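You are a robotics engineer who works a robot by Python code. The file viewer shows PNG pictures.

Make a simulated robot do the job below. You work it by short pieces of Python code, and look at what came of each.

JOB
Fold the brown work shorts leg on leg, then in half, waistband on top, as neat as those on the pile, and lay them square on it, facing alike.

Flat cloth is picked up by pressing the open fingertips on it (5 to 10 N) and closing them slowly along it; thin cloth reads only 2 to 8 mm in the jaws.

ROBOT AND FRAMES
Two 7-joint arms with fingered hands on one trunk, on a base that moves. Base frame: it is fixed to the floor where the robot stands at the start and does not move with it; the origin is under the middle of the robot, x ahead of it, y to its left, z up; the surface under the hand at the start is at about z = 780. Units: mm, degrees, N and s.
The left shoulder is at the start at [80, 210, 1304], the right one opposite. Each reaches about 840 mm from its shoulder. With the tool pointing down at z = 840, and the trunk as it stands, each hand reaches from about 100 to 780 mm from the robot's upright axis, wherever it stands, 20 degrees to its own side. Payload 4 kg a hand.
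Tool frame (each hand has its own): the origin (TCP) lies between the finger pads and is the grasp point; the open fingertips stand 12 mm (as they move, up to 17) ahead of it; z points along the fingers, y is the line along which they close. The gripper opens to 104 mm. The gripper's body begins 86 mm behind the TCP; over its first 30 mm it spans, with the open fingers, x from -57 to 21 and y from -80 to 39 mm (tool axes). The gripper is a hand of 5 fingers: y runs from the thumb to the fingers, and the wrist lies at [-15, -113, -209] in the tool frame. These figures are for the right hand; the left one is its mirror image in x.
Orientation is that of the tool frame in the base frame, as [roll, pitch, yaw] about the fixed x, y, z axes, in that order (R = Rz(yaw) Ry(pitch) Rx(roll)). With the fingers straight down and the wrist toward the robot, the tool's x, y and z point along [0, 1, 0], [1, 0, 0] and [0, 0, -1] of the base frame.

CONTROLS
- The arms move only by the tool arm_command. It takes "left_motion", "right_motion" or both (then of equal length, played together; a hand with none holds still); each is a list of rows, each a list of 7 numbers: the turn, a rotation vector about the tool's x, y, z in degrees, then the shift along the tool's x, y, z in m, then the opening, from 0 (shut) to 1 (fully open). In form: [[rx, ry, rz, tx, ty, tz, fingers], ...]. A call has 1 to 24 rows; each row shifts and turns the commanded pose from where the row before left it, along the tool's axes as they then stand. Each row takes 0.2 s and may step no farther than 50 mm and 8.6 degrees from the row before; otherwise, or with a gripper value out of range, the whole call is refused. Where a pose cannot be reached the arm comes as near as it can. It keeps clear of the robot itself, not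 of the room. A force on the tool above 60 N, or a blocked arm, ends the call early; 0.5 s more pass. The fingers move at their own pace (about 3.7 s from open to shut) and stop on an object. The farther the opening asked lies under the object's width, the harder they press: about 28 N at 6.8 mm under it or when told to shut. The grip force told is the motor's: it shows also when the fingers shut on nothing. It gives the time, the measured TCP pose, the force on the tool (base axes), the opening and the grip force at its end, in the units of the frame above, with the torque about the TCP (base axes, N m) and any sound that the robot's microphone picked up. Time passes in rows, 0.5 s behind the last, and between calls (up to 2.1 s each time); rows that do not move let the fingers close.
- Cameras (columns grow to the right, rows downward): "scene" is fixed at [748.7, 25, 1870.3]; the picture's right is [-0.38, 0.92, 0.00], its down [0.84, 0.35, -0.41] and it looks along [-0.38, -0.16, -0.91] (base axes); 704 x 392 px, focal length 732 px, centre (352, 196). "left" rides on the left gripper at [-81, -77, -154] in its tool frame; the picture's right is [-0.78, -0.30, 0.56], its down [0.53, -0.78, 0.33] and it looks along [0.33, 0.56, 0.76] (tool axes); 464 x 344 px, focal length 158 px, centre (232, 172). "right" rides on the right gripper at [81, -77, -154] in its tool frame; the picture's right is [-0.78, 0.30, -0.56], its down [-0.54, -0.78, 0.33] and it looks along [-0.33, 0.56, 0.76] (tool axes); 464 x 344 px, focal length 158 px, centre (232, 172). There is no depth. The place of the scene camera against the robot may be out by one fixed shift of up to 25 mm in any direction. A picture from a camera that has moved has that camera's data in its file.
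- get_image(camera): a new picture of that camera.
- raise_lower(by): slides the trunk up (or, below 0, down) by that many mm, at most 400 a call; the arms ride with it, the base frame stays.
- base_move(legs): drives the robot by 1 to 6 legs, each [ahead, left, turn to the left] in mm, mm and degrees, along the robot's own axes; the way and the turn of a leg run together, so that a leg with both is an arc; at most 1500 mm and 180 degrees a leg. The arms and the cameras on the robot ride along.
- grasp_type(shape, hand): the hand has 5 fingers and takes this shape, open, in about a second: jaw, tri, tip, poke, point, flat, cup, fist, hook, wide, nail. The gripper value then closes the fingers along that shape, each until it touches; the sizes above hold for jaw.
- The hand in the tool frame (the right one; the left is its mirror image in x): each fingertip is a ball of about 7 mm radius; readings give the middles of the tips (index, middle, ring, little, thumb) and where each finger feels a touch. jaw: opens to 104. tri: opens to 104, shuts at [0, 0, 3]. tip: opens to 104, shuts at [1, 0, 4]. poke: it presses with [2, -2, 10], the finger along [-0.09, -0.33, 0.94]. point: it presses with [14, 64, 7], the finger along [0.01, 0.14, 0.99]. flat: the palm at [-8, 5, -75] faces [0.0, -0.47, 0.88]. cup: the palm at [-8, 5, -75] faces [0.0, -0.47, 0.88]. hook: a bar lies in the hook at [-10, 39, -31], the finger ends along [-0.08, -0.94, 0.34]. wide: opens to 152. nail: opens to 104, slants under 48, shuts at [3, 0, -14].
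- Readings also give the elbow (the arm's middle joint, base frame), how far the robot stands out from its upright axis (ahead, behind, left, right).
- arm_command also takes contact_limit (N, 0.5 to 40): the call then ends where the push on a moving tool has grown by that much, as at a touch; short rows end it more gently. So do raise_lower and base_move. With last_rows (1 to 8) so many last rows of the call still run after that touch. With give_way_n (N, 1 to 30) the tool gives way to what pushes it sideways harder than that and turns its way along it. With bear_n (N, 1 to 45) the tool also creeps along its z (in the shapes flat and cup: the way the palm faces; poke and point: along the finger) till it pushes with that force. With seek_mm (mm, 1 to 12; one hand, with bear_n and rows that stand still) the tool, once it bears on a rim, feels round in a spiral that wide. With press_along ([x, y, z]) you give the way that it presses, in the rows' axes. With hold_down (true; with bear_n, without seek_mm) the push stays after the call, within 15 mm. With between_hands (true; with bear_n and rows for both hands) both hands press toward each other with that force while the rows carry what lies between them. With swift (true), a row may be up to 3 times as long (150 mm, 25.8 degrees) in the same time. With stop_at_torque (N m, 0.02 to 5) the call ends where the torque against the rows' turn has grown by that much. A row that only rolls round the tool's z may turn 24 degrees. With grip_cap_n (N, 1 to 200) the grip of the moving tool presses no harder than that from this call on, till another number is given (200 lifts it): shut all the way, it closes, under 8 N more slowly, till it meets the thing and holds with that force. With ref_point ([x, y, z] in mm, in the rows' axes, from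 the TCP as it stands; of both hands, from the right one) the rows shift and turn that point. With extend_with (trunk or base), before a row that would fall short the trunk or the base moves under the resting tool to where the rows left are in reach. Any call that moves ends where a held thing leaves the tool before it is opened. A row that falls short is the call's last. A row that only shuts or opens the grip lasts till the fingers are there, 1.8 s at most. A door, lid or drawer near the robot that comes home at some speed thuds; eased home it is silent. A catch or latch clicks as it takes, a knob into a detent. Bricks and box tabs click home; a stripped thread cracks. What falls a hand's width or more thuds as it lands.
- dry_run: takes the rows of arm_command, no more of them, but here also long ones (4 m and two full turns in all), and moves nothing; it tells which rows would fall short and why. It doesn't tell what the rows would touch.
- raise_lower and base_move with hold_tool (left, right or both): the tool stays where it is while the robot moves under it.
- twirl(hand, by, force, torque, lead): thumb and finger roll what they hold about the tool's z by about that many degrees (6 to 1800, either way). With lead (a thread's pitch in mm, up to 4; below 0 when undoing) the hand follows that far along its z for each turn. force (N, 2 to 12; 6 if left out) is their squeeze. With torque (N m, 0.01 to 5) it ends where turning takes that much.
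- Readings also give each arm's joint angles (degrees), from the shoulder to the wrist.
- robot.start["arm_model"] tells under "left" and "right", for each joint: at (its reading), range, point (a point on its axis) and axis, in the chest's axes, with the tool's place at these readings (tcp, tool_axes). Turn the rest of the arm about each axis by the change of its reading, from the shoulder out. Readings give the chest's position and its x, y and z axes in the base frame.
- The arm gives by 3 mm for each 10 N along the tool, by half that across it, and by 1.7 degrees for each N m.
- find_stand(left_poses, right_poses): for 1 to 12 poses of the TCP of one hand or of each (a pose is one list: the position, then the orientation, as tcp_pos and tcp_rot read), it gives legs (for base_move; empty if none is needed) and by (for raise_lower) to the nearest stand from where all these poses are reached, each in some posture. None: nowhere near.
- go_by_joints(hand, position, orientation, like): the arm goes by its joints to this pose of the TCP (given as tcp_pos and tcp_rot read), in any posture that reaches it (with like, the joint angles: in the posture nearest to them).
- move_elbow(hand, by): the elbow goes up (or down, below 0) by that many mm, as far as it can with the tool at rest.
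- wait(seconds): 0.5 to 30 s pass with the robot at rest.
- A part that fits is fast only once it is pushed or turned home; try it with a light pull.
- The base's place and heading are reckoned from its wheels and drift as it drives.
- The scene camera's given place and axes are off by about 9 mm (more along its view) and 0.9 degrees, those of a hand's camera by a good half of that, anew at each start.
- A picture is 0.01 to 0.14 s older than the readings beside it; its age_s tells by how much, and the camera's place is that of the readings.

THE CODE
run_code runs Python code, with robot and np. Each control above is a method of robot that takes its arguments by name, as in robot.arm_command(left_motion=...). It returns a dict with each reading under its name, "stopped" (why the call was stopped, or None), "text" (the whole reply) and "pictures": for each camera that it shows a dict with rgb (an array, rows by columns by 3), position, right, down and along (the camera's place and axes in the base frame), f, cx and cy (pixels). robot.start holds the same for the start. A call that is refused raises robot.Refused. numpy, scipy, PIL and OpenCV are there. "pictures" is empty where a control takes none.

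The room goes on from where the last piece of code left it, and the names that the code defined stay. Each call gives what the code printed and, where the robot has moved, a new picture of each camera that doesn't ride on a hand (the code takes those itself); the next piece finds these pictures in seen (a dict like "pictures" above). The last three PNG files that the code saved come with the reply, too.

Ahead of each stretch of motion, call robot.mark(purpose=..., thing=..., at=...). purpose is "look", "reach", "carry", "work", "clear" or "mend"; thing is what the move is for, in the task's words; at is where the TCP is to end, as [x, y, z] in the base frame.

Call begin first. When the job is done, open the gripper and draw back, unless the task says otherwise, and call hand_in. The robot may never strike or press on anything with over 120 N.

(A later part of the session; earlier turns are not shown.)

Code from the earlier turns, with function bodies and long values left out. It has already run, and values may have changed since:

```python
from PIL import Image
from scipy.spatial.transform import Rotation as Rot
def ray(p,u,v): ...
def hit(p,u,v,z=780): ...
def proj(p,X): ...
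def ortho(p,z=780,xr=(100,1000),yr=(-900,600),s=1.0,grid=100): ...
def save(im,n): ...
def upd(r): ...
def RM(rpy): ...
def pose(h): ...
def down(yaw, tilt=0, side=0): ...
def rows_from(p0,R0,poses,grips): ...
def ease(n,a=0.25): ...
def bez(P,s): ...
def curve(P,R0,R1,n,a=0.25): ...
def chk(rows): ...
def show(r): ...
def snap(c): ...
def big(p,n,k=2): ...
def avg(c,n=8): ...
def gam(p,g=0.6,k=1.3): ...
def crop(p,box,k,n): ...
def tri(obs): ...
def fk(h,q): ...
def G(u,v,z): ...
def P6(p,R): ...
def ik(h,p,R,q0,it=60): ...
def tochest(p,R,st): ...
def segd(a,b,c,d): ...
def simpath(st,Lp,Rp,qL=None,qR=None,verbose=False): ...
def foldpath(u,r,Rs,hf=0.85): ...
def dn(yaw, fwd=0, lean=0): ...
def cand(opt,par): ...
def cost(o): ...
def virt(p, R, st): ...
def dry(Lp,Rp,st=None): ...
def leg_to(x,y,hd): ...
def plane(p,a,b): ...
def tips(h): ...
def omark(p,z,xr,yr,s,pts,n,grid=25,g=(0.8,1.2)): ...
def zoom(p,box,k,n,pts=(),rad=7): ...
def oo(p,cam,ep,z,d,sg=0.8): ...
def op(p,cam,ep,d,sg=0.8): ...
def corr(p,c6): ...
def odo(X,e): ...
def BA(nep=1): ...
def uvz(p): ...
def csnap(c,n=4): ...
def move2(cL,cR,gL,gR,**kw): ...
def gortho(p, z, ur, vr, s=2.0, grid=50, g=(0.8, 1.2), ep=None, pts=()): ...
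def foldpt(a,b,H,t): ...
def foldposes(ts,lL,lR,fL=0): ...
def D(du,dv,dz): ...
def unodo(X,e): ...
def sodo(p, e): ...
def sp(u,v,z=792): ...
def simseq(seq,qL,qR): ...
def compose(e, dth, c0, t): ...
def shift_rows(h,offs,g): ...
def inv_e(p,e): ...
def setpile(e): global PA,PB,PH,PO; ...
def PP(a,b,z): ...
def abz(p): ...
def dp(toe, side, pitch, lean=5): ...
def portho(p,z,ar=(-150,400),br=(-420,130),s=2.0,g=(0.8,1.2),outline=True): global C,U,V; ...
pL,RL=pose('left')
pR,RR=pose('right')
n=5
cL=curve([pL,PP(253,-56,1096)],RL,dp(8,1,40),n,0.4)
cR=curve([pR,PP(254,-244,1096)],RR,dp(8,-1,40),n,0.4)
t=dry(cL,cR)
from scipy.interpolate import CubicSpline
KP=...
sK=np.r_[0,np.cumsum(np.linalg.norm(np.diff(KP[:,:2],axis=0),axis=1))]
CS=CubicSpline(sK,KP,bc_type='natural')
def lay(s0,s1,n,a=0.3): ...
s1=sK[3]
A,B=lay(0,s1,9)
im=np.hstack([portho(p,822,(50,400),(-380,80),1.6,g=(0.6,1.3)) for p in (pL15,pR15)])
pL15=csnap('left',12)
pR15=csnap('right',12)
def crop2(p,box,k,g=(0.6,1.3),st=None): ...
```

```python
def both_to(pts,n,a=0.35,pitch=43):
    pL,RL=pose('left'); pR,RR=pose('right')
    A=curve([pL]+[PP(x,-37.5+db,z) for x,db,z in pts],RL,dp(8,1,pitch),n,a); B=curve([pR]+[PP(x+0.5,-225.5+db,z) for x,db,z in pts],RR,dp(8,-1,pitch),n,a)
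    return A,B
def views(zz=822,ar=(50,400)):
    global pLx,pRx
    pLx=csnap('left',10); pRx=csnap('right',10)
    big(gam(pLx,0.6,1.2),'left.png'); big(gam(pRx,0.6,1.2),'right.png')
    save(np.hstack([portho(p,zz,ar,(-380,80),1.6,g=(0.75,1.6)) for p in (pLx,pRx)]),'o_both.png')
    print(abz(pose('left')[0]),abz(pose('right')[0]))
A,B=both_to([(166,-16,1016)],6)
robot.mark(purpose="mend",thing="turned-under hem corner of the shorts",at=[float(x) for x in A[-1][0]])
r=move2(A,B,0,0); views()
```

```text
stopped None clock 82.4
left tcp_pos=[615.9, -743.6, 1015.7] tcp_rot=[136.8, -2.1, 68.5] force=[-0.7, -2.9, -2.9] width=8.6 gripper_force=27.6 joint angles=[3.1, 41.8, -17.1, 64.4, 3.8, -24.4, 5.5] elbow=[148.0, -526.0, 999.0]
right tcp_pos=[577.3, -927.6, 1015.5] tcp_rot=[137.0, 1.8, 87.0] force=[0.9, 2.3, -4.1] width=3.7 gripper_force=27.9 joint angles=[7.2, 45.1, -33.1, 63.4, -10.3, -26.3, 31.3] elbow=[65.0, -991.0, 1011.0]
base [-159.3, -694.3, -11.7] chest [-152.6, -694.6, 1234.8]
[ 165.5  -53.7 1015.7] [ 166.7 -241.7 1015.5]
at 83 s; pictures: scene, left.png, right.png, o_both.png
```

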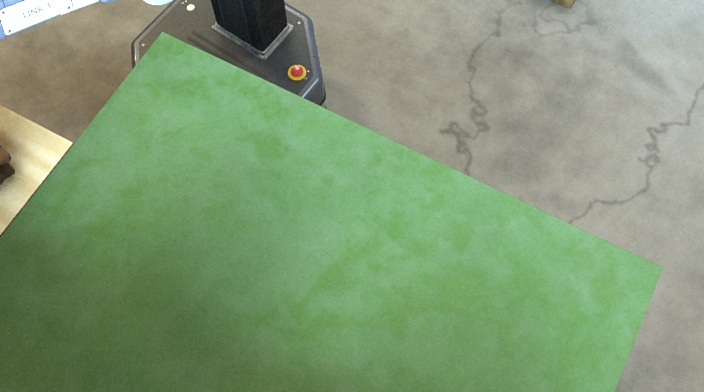

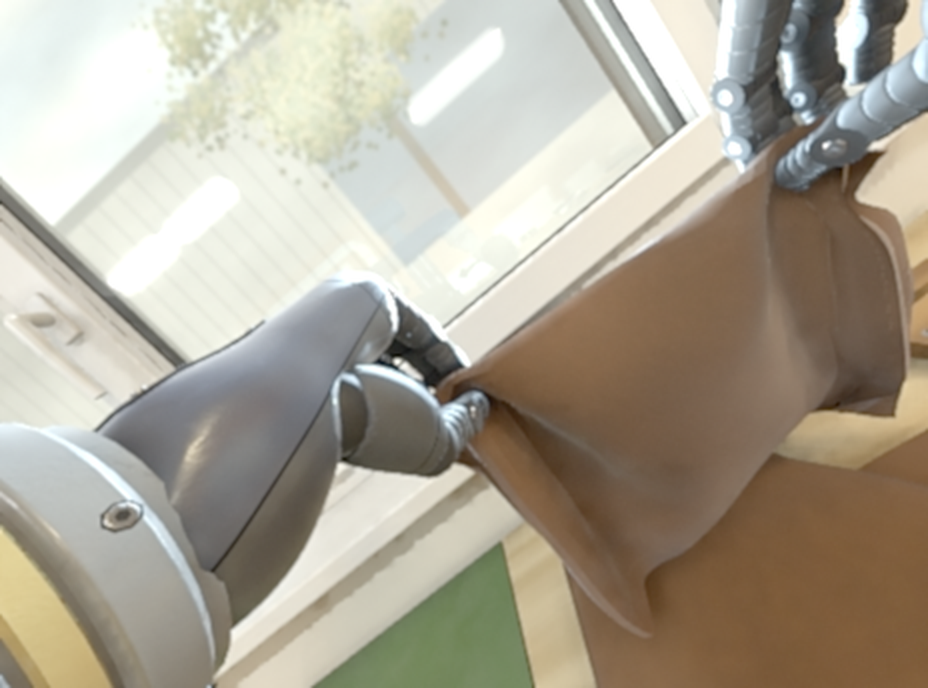

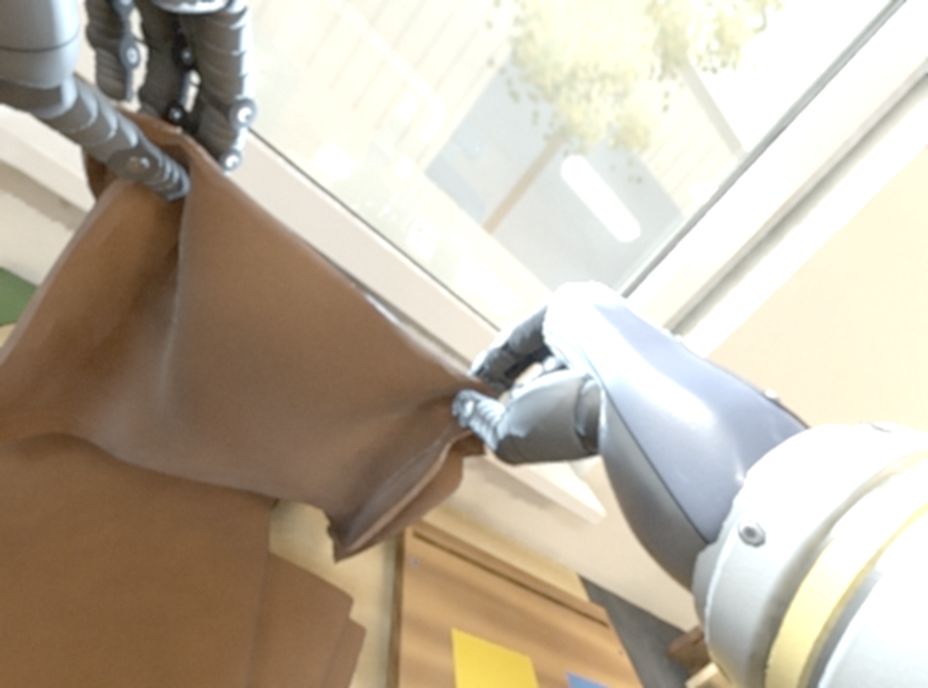

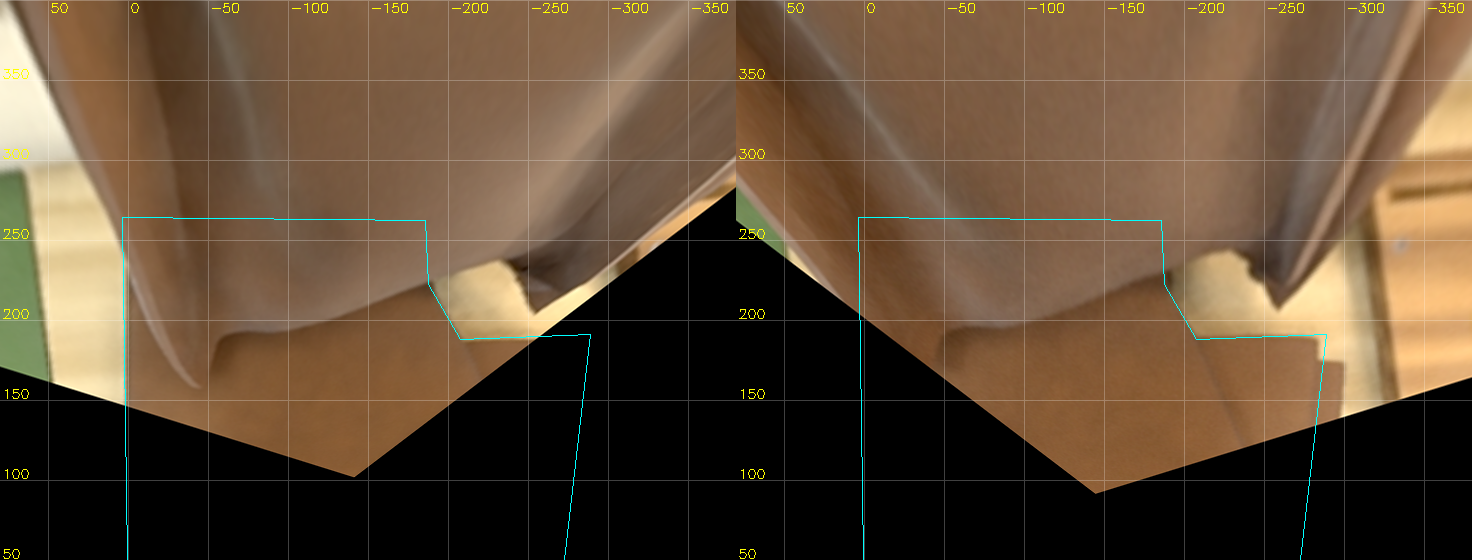

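```python
def spl(K,n,a=0.2):
    K=np.array(K,float); s_=np.r_[0,np.cumsum(np.linalg.norm(np.diff(K[:,:3],axis=0),axis=1))]
    from scipy.interpolate import PchipInterpolator
    f=PchipInterpolator(s_,K); A=[];B=[]
    for s in s_[-1]*ease(n,a):
        x,z,db,pt=f(s); A.append((PP(x,-37.5+db,z),dp(8,1,pt))); B.append((PP(x+0.5,-225.5+db,z),dp(8,-1,pt)))
    return A,B
A,B=spl([(166,1016,-16,43),(185,1034,-11,44),(230,1040,-2,46),(262,1034,5,47),(268,1020,6,47),(266,1010,5,47)],14,0.3)
t=dry(A,B); print(t)
if t.startswith('every'):
    r=move2(A,B,0,0); views()
```

```text
every row is in reach
left fingertips at the last pose, as now bent (base frame): [[730.0, -748.0, 1019.0], [733.0, -735.0, 1019.0], [734.0, -718.0, 1017.0], [732.0, -702.0, 1028.0], [716.0, -741.0, 1010.0]]
right fingertips at the last pose, as now bent (base frame): [[691.0, -929.0, 1019.0], [688.0, -941.0, 1017.0], [680.0, -957.0, 1016.0], [671.0, -970.0, 1026.0], [677.0, -927.0, 1010.0]]
stopped None clock 87.1
left tcp_pos=[720.5, -743.3, 1010.9] tcp_rot=[132.8, -2.0, 68.7] force=[-0.8, -1.8, -0.2] width=8.6 gripper_force=27.9 joint angles=[3.6, 65.8, -39.3, 20.3, 31.2, 2.5, 2.3] elbow=[230.0, -529.0, 1099.0]
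right tcp_pos=[680.8, -927.2, 1010.3] tcp_rot=[132.7, 2.6, 87.0] force=[1.4, 2.5, 0.0] width=3.5 gripper_force=27.6 joint angles=[-12.7, 66.7, 16.1, 14.9, -12.7, 3.4, -4.8] elbow=[146.0, -905.0, 1100.0]
base [-159.3, -694.3, -11.7] chest [-151.8, -694.3, 1235.7]
[ 267.7  -31.3 1010.9] [ 267.7 -219.5 1010.3]
at 87 s; pictures: scene, left.png, right.png, o_both.png
```

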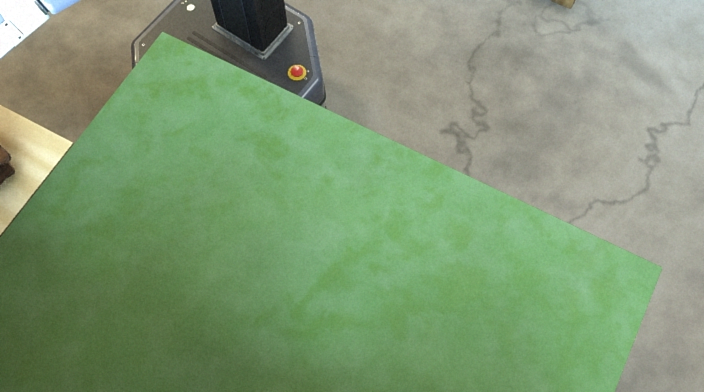

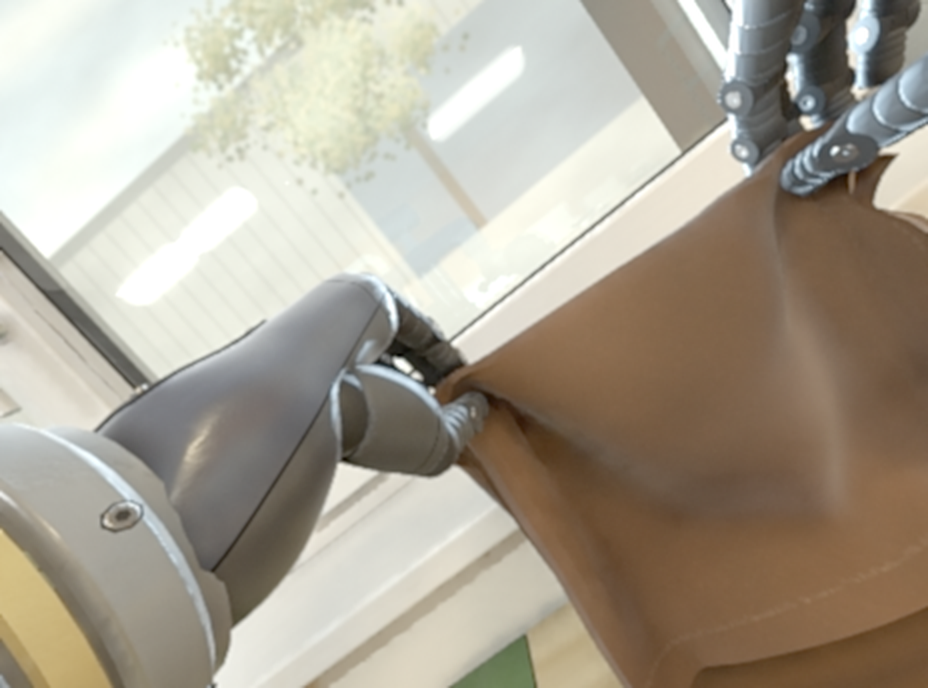

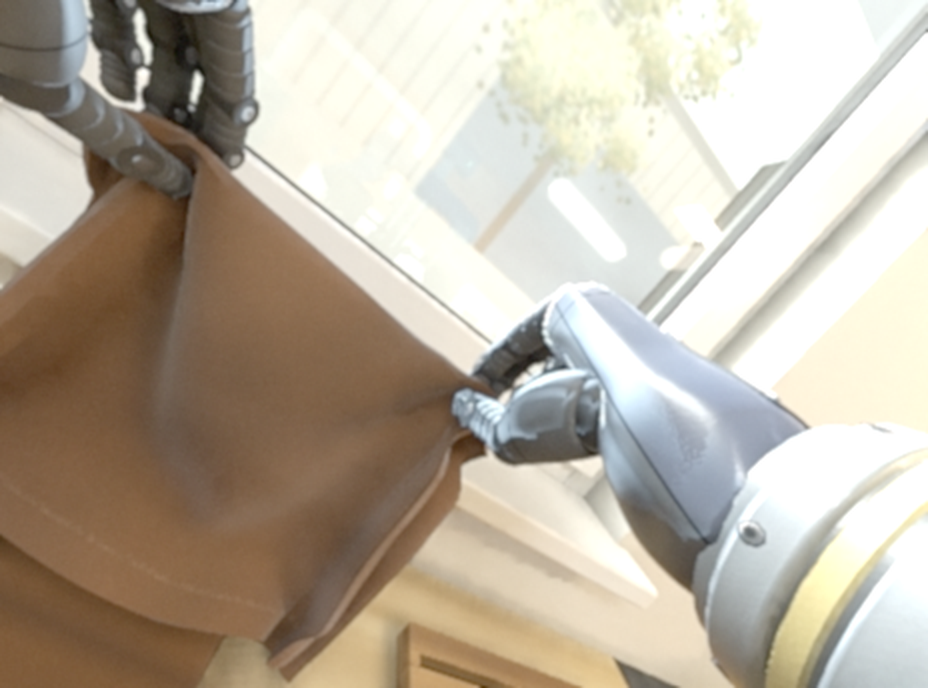

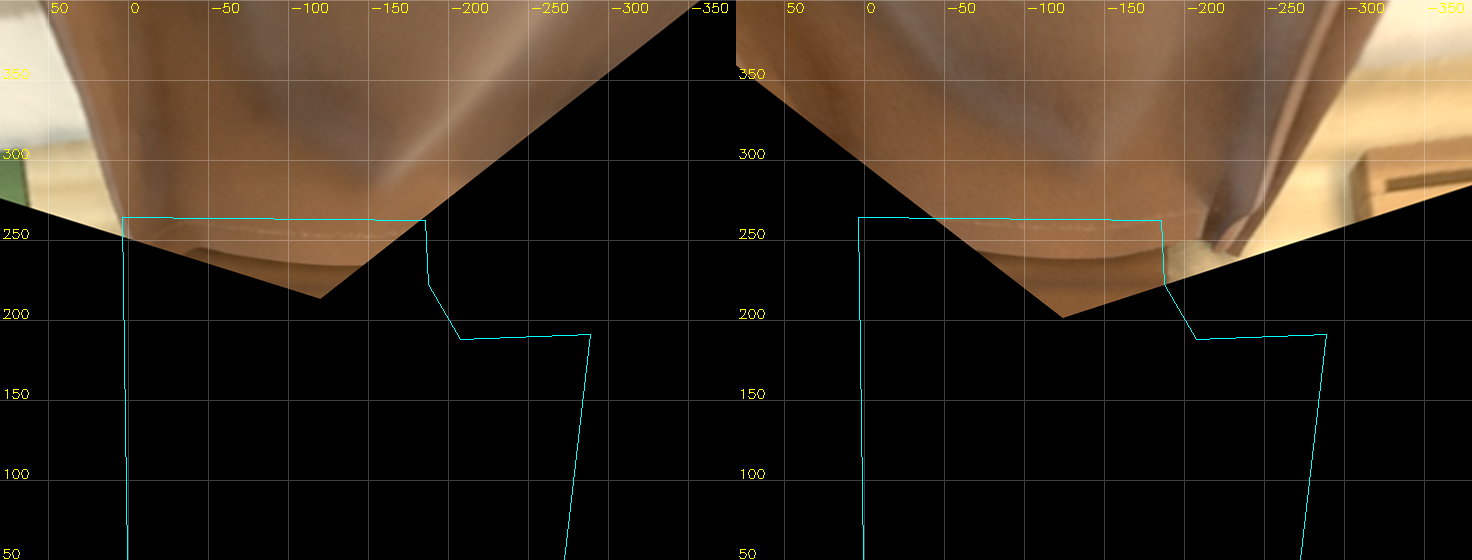

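```python
A,B=spl([(267,1010.5,5,47),(240,1012,-1,47),(205,1011,-10,46),(170,1006,-18,45),(140,990,-22,45)],12,0.3)
t=dry(A,B); print(t)
if t.startswith('every'):
    robot.mark(purpose="carry",thing="lay the folded shorts on the pile",at=[float(x) for x in PP(18,-37,840)])
    r=move2(A,B,0,0); views()
```

```text
every row is in reach
left fingertips at the last pose, as now bent (base frame): [[600.0, -749.0, 997.0], [602.0, -736.0, 997.0], [604.0, -719.0, 996.0], [602.0, -703.0, 1007.0], [586.0, -742.0, 989.0]]
right fingertips at the last pose, as now bent (base frame): [[562.0, -929.0, 997.0], [557.0, -941.0, 995.0], [550.0, -957.0, 994.0], [542.0, -970.0, 1005.0], [548.0, -927.0, 990.0]]
stopped None clock 90.1
left tcp_pos=[588.7, -744.0, 989.6] tcp_rot=[134.5, -2.2, 68.6] force=[0.0, -2.2, -0.5] width=8.6 gripper_force=28.0 joint angles=[-5.4, 33.5, -3.5, 68.9, 3.8, -19.6, -4.0] elbow=[106.0, -547.0, 974.0]
right tcp_pos=[549.0, -928.0, 989.3] tcp_rot=[134.8, 2.3, 86.8] force=[4.3, 1.4, 0.9] width=3.5 gripper_force=28.3 joint angles=[-11.9, 33.6, 2.8, 68.7, -4.8, -19.9, 0.8] elbow=[28.0, -914.0, 975.0]
base [-159.3, -694.3, -11.7] chest [-153.0, -694.2, 1235.7]
[139.  -59.9 989.6] [ 139.1 -248.1  989.3]
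at 90 s; pictures: scene, left.png, right.png, o_both.png
```

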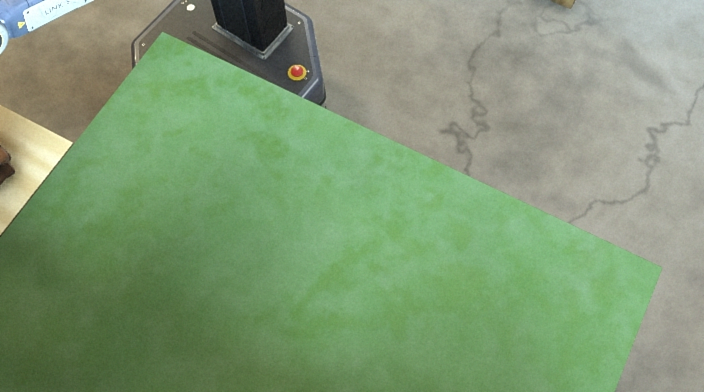

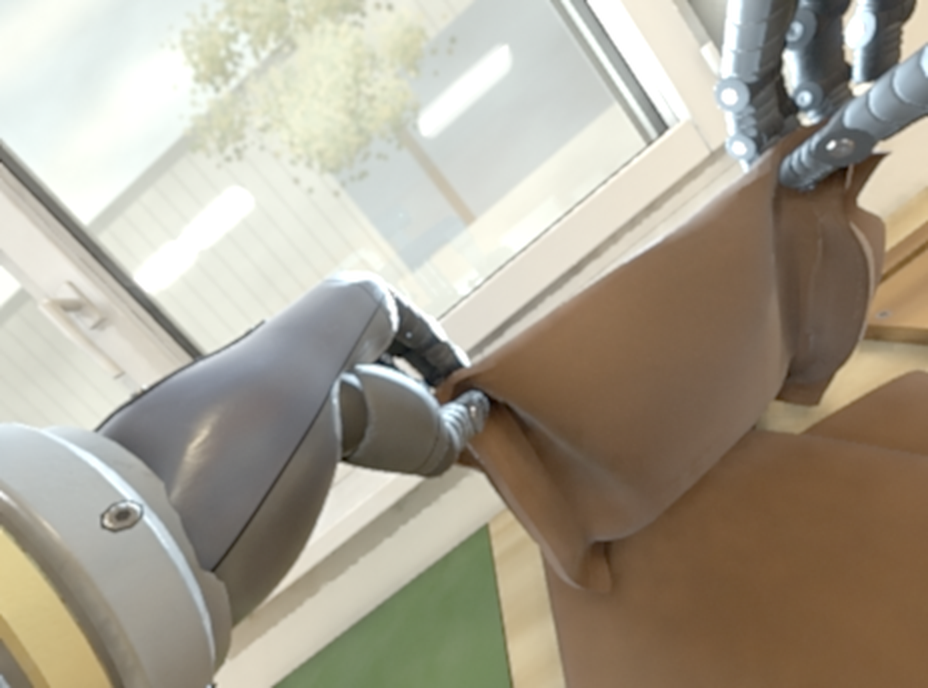

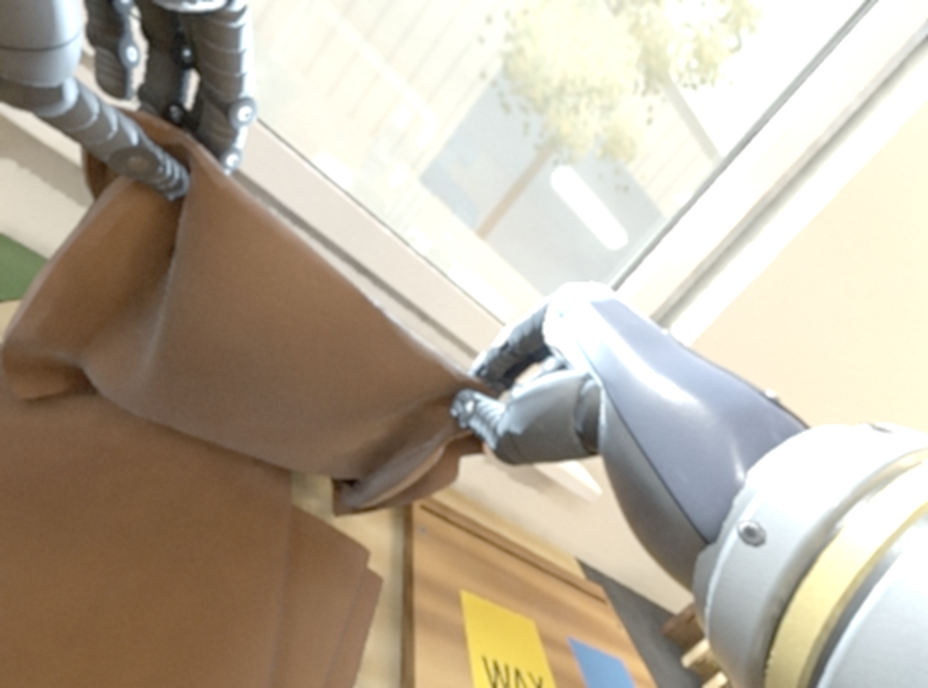

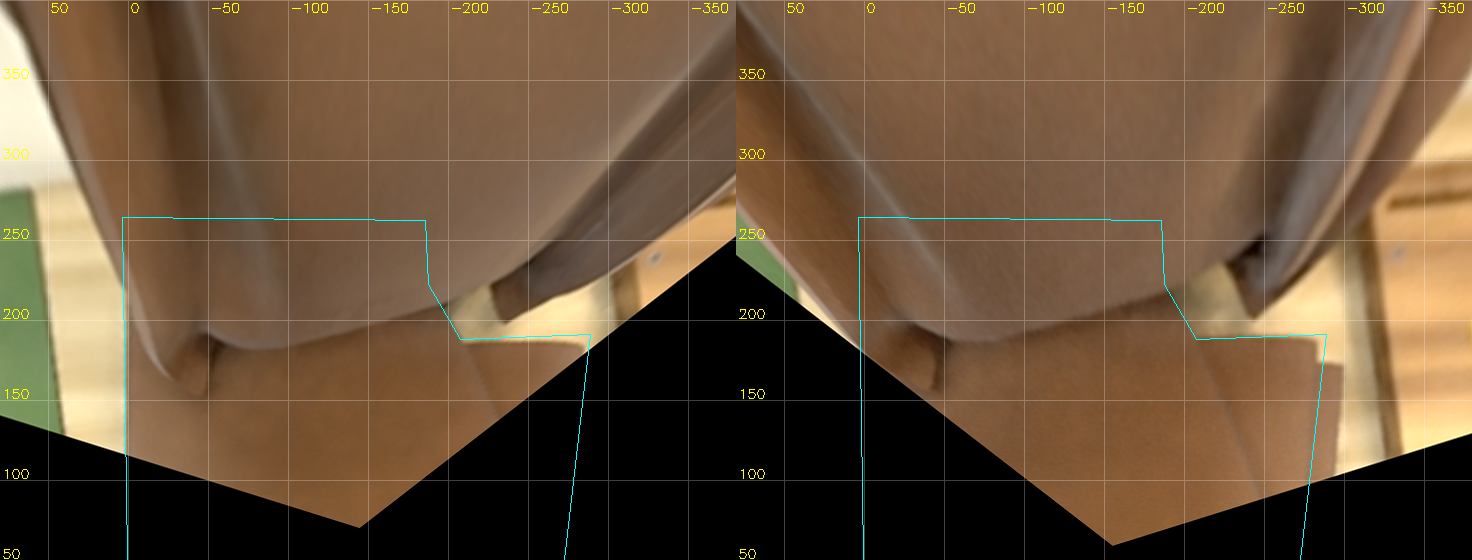

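```python
def dq(toe,side,pitch,lean=5):
    R0=Rot.from_rotvec(PA*np.radians(-side*lean))*down(90+PH-side*8)*Rot.from_euler('z',side*(toe-8),degrees=True)
    return Rot.from_rotvec(-PB*np.radians(pitch))*R0
from scipy.interpolate import PchipInterpolator
def spl(K,n,a=0.2):
    # rows of K: a, z, db, pitch, toe, inward
    K=np.array(K,float); s_=np.r_[0,np.cumsum(np.linalg.norm(np.diff(K[:,:5],axis=0),axis=1))]
    f=PchipInterpolator(s_,K); A=[];B=[]
    for s in s_[-1]*ease(n,a):
        x,z,db,pt,toe,iw=f(s); A.append((PP(x,-37.5+db-iw,z),dq(toe,1,pt))); B.append((PP(x+0.5,-225.5+db+iw,z),dq(toe,-1,pt)))
    return A,B
print(dq(35,1,0).as_euler('xyz',degrees=True),dq(8,1,0).as_euler('xyz',degrees=True))
A,B=spl([(140,990,-22,45,8,0),(160,1022,-18,45,16,0.5),(200,1042,-10,44,27,1.5),(250,1040,-2,43,36,2)],12,0.3)
t=dry(A,B); print(t)
if t.startswith('every'):
    robot.mark(purpose="mend",thing="turned-under hem corners of the shorts",at=[float(x) for x in A[-1][0]])
    r=move2(A,B,0,0); views(840,(100,400))
```

```text
[177.12722528   4.09404668  42.70864768] [179.30239713   4.95121826  69.7811885 ]
every row is in reach
left fingertips at the last pose, as now bent (base frame): [[709.0, -760.0, 1046.0], [715.0, -749.0, 1050.0], [722.0, -734.0, 1054.0], [724.0, -722.0, 1070.0], [699.0, -746.0, 1040.0]]
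right fingertips at the last pose, as now bent (base frame): [[674.0, -924.0, 1046.0], [675.0, -937.0, 1049.0], [673.0, -954.0, 1054.0], [670.0, -965.0, 1069.0], [661.0, -930.0, 1040.0]]
stopped None clock 93.7
left tcp_pos=[700.6, -748.6, 1041.2] tcp_rot=[141.1, -20.5, 47.3] force=[0.4, 0.2, -1.6] width=8.1 gripper_force=27.9 joint angles=[6.2, 68.7, -26.0, 24.9, 79.6, -25.7, -79.0] elbow=[236.0, -521.0, 1110.0]
right tcp_pos=[664.3, -931.1, 1040.8] tcp_rot=[140.8, 20.2, 108.2] force=[0.3, -0.2, -0.8] width=3.5 gripper_force=28.1 joint angles=[0.6, 69.3, -27.3, 23.6, 73.5, -19.8, -70.5] elbow=[145.0, -983.0, 1113.0]
base [-159.3, -694.3, -11.7] chest [-151.7, -694.4, 1235.7]
[ 249.4  -40.7 1041.2] [ 252.4 -226.8 1040.8]
at 95 s; pictures: scene, left.png, right.png, o_both.png
```

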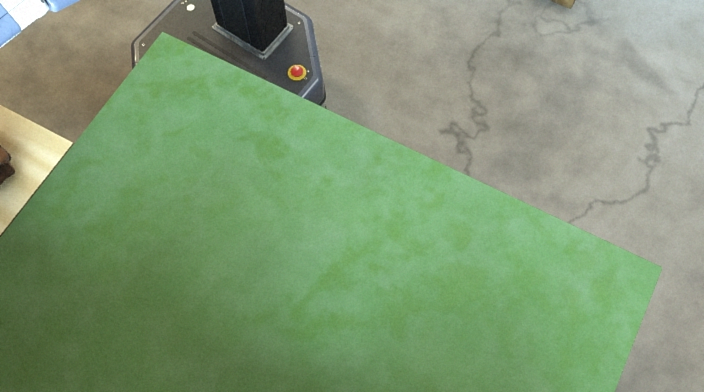

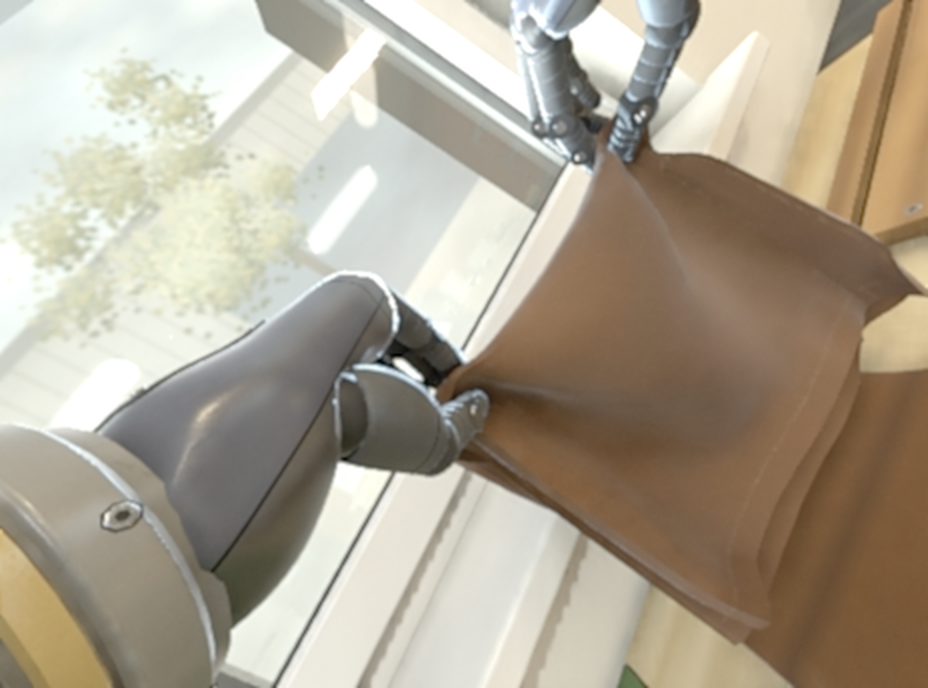

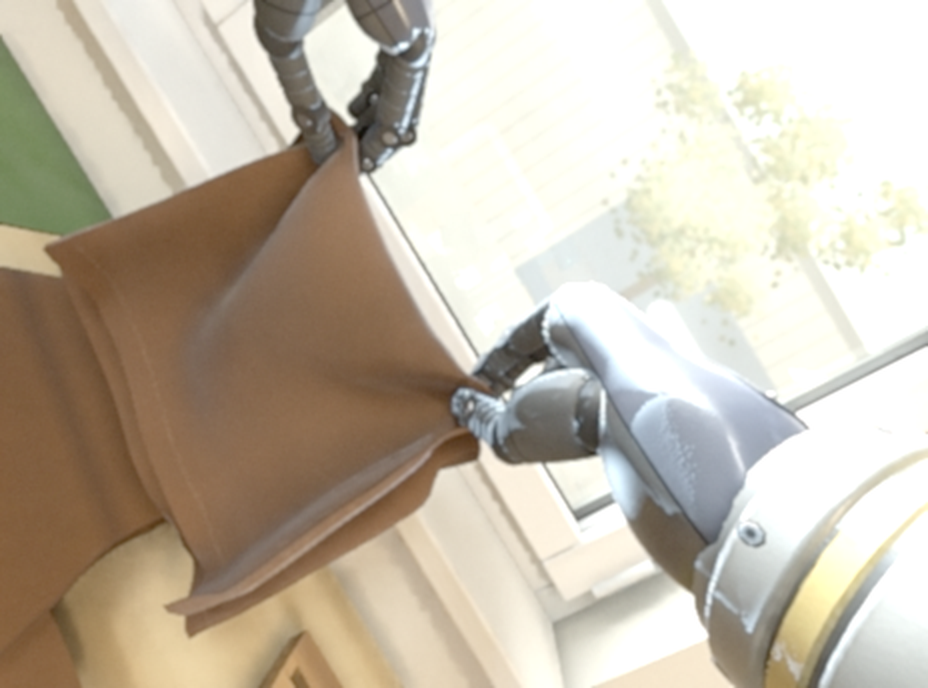

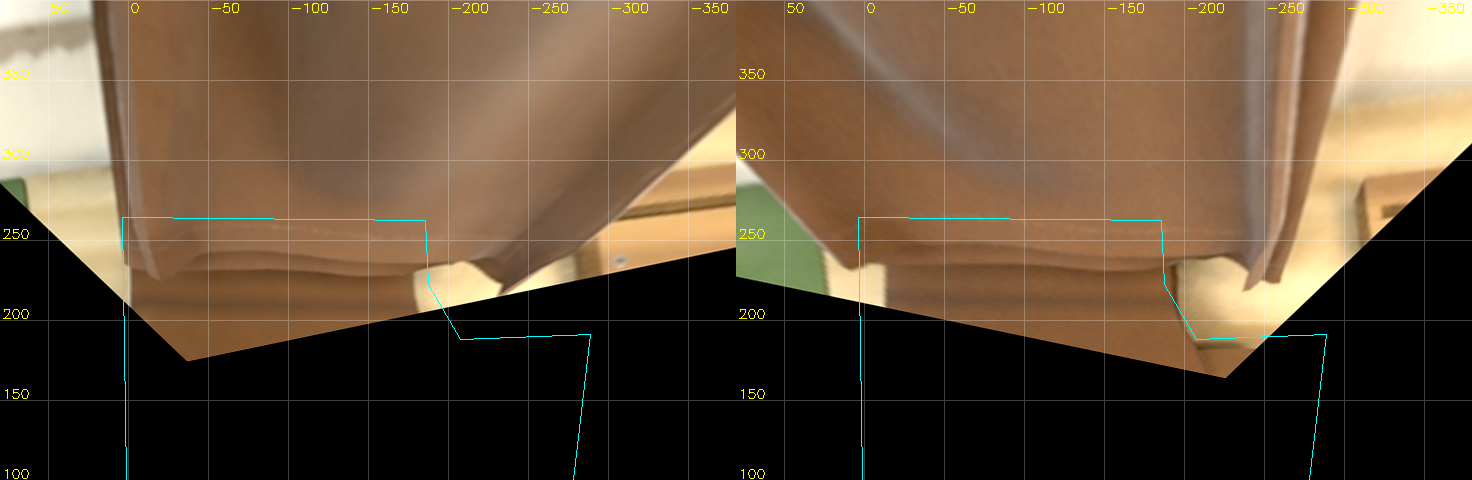

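```python
A,B=spl([(251,1041,-2,43,36,2),(252,1026,-3,43,36,2),(232,1016,-6,43,36,2),(200,1008,-10,43,36,2),(170,997,-13,44,36,2),(140,981,-15,44,36,2)],13,0.25)
t=dry(A,B); print(t)
if t.startswith('every'):
    robot.mark(purpose="carry",thing="lay the folded shorts on the pile",at=[float(x) for x in PP(18,-37,840)])
    r=move2(A,B,0,0); views(824,(50,400))
```

```text
every row is in reach
left fingertips at the last pose, as now bent (base frame): [[599.0, -750.0, 986.0], [606.0, -739.0, 990.0], [611.0, -725.0, 993.0], [614.0, -712.0, 1009.0], [589.0, -738.0, 980.0]]
right fingertips at the last pose, as now bent (base frame): [[562.0, -913.0, 987.0], [561.0, -926.0, 989.0], [560.0, -941.0, 994.0], [558.0, -953.0, 1009.0], [548.0, -917.0, 980.0]]
stopped None clock 97.9
left tcp_pos=[590.1, -738.0, 981.2] tcp_rot=[140.5, -20.8, 47.1] force=[0.6, 1.0, 0.1] width=8.1 gripper_force=27.7 joint angles=[18.2, 42.1, -34.4, 64.1, 53.6, -26.0, -52.7] elbow=[150.0, -472.0, 1002.0]
right tcp_pos=[550.3, -919.0, 981.3] tcp_rot=[140.3, 21.1, 108.5] force=[1.8, -2.1, 0.7] width=3.5 gripper_force=28.4 joint angles=[12.0, 40.6, -30.2, 64.9, 42.6, -24.9, -45.1] elbow=[41.0, -998.0, 996.0]
base [-159.3, -694.3, -11.7] chest [-152.8, -694.3, 1235.4]
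[139.1 -53.7 981.2] [ 138.5 -239.   981.3]
at 98 s; pictures: scene, left.png, right.png, o_both.png
```

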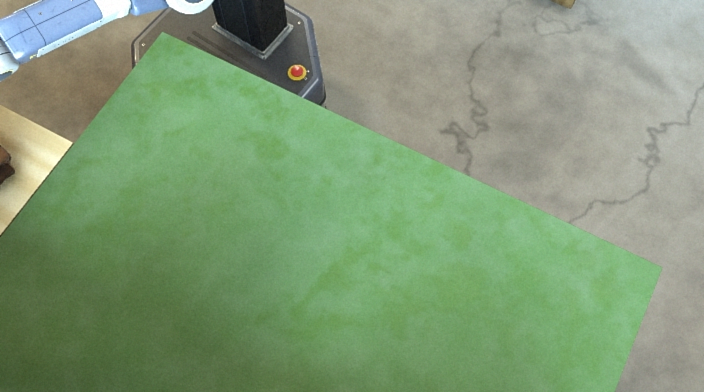

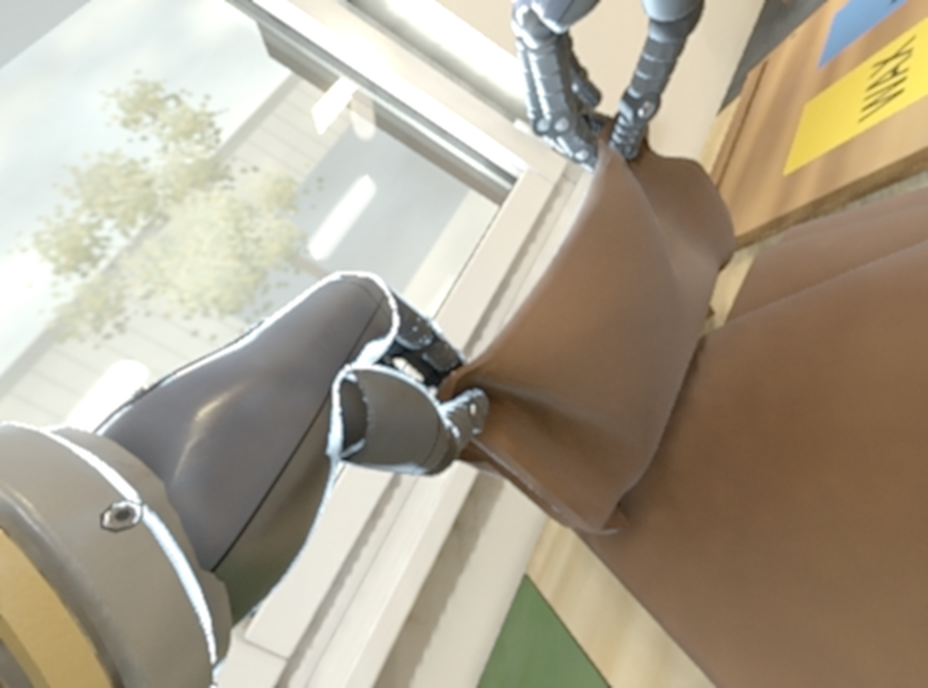

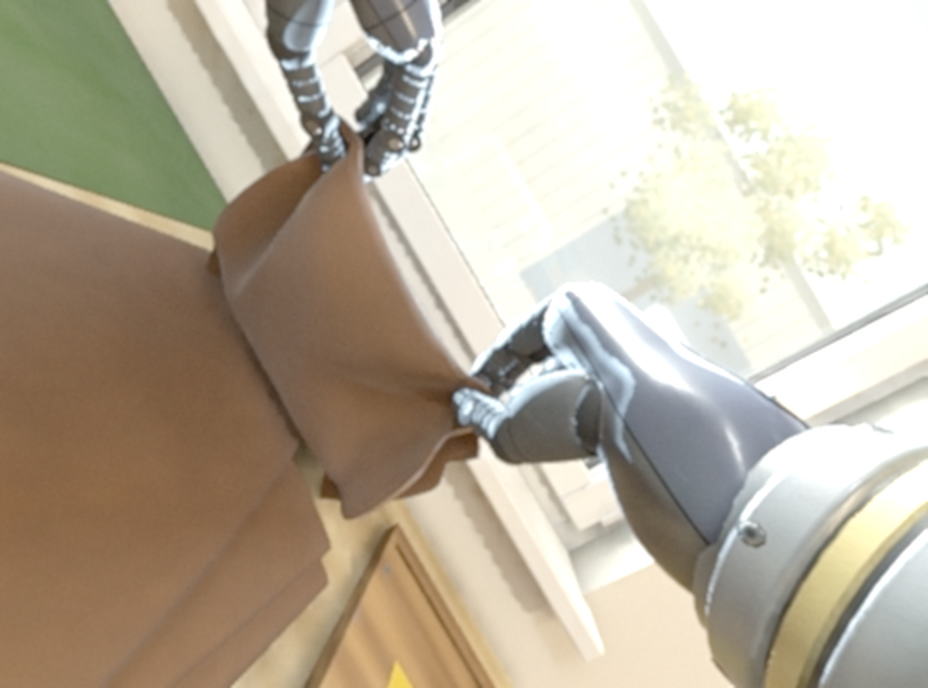

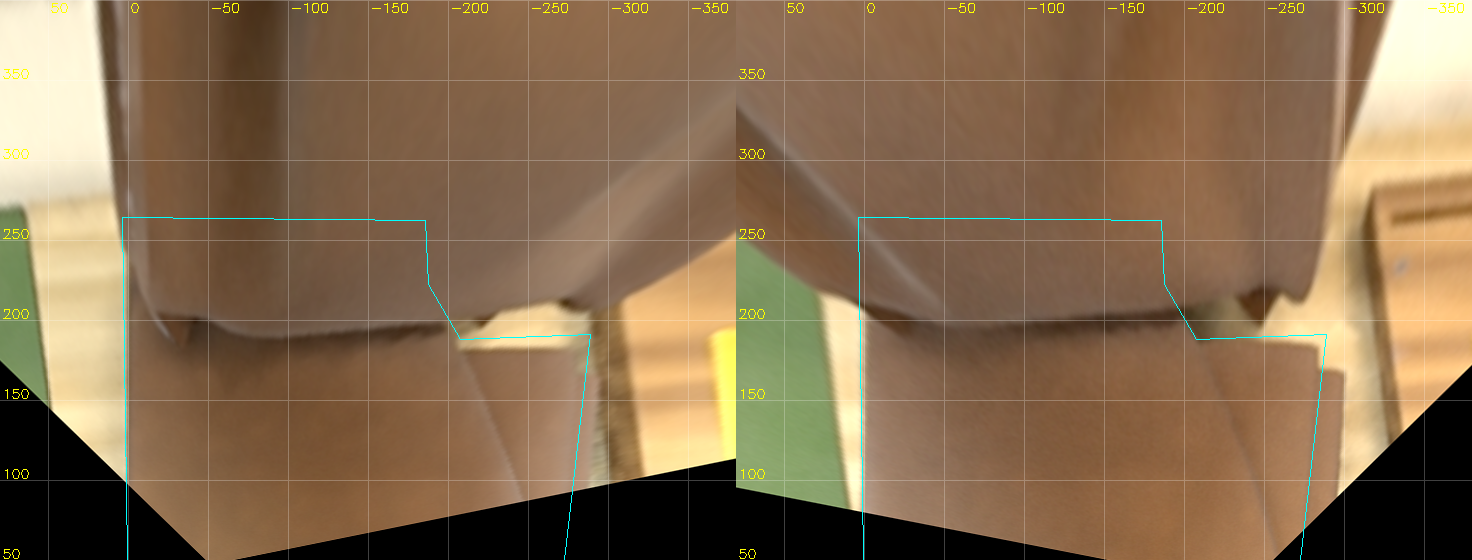

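```python
save(np.hstack([crop2(pLx,(265,215,345,295),9,(0.8,1),(20,170)),crop2(pRx,(75,90,155,170),9,(0.8,1),(20,170))]),'c1.png')
save(np.hstack([crop2(pLx,(315,95,395,175),9,(0.8,1),(20,170)),crop2(pRx,(135,200,215,280),9,(0.8,1),(20,170))]),'c2.png')
print(abz(tri([(pLx,312,265),(pRx,103,133)])[0]),abz(tri([(pLx,357,157),(pRx,160,248)])[0]))
```

```text
[180.5 -29.5 829.9] [ 239.  -249.3  789.5]
at 98 s; pictures: c1.png, c2.png
```

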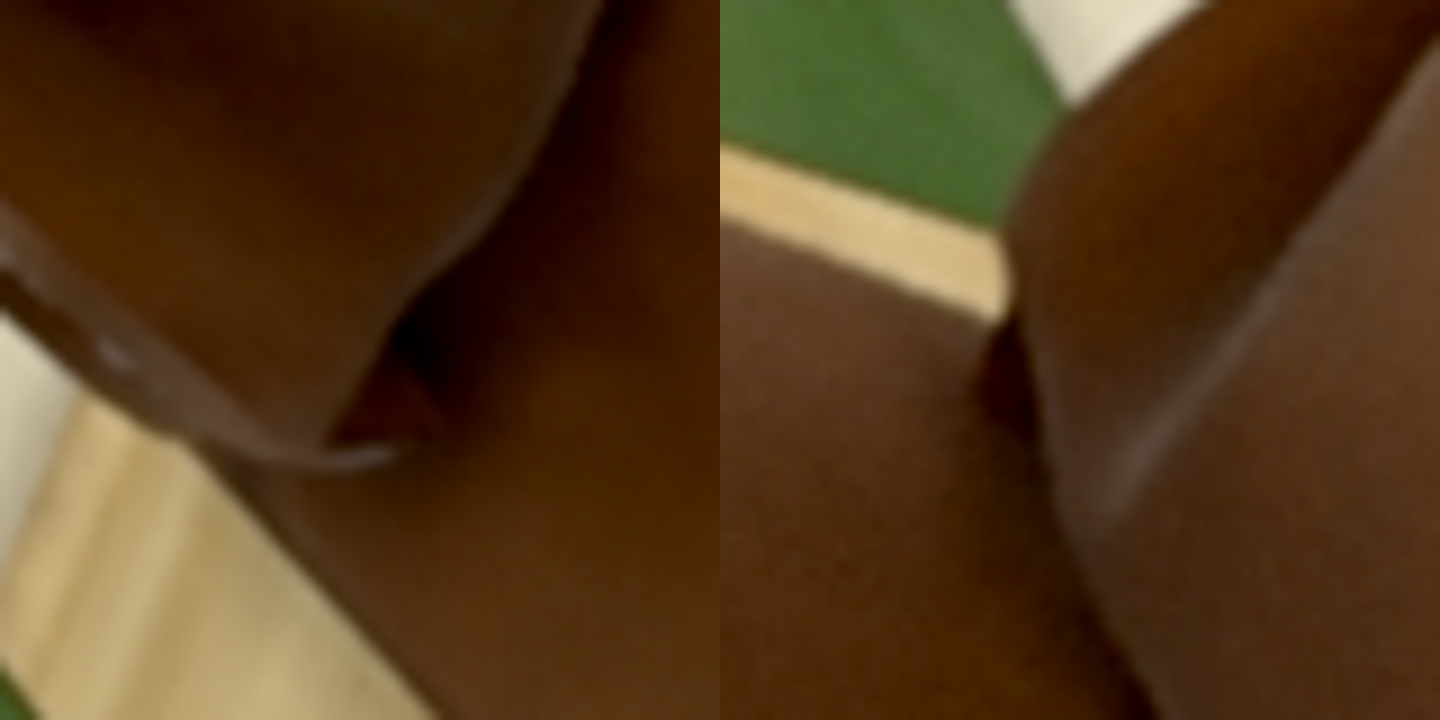

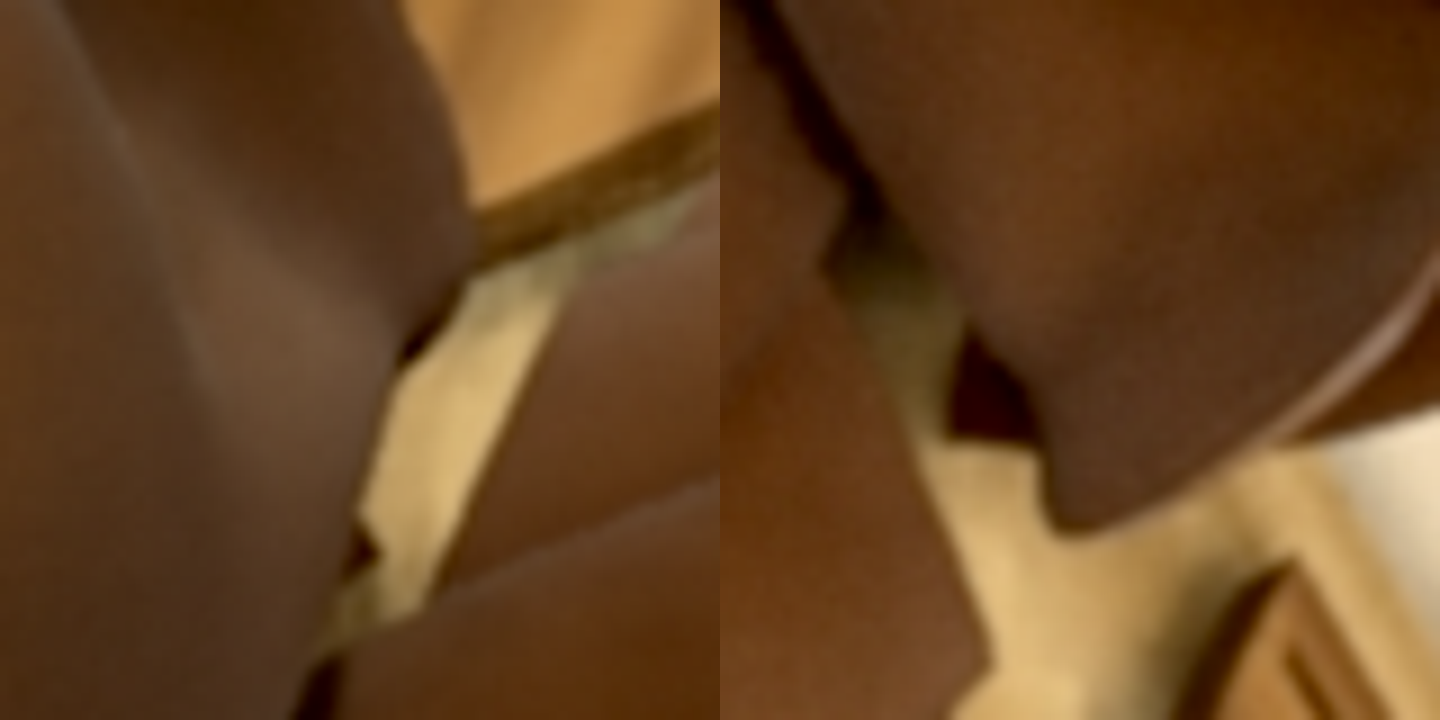

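```python
A,B=spl([(139,981,-15,44,36,2),(105,975,-15,44,36,2),(72,959,-14,45,34,2),(45,934,-11,46,29,1.5),(22,900,-6,48,22,1),(7,866,-2,49,16,0.5),(0,843,0,50,12,0)],16,0.25)
t=dry(A,B); print(t)
if t.startswith('every'):
    r=move2(A,B,0,0); views(830,(-60,340))
```

```text
every row is in reach
left fingertips at the last pose, as now bent (base frame): [[469.0, -701.0, 849.0], [473.0, -688.0, 850.0], [474.0, -672.0, 848.0], [472.0, -655.0, 860.0], [457.0, -695.0, 840.0]]
right fingertips at the last pose, as now bent (base frame): [[431.0, -875.0, 851.0], [427.0, -887.0, 849.0], [421.0, -902.0, 849.0], [413.0, -916.0, 859.0], [418.0, -873.0, 842.0]]
stopped None clock 101.8
left tcp_pos=[456.2, -695.3, 844.3] tcp_rot=[129.8, -6.4, 66.4] force=[0.3, -1.6, 3.7] width=8.1 gripper_force=27.9 joint angles=[12.0, 3.4, -19.1, 75.0, 152.9, -10.3, -158.8] elbow=[-37.0, -498.0, 934.0]
right tcp_pos=[418.1, -875.9, 843.6] tcp_rot=[129.8, 5.9, 89.2] force=[2.6, -0.2, 3.3] width=3.5 gripper_force=27.6 joint angles=[-51.4, 6.8, 38.6, 72.7, 15.3, 9.8, -25.1] elbow=[-114.0, -893.0, 935.0]
base [-159.3, -694.3, -11.7] chest [-155.5, -694.0, 1234.9]
[-7.000e-01 -4.020e+01  8.443e+02] [ 1.000e-01 -2.248e+02  8.436e+02]
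at 102 s; pictures: scene, left.png, right.png, o_both.png
```

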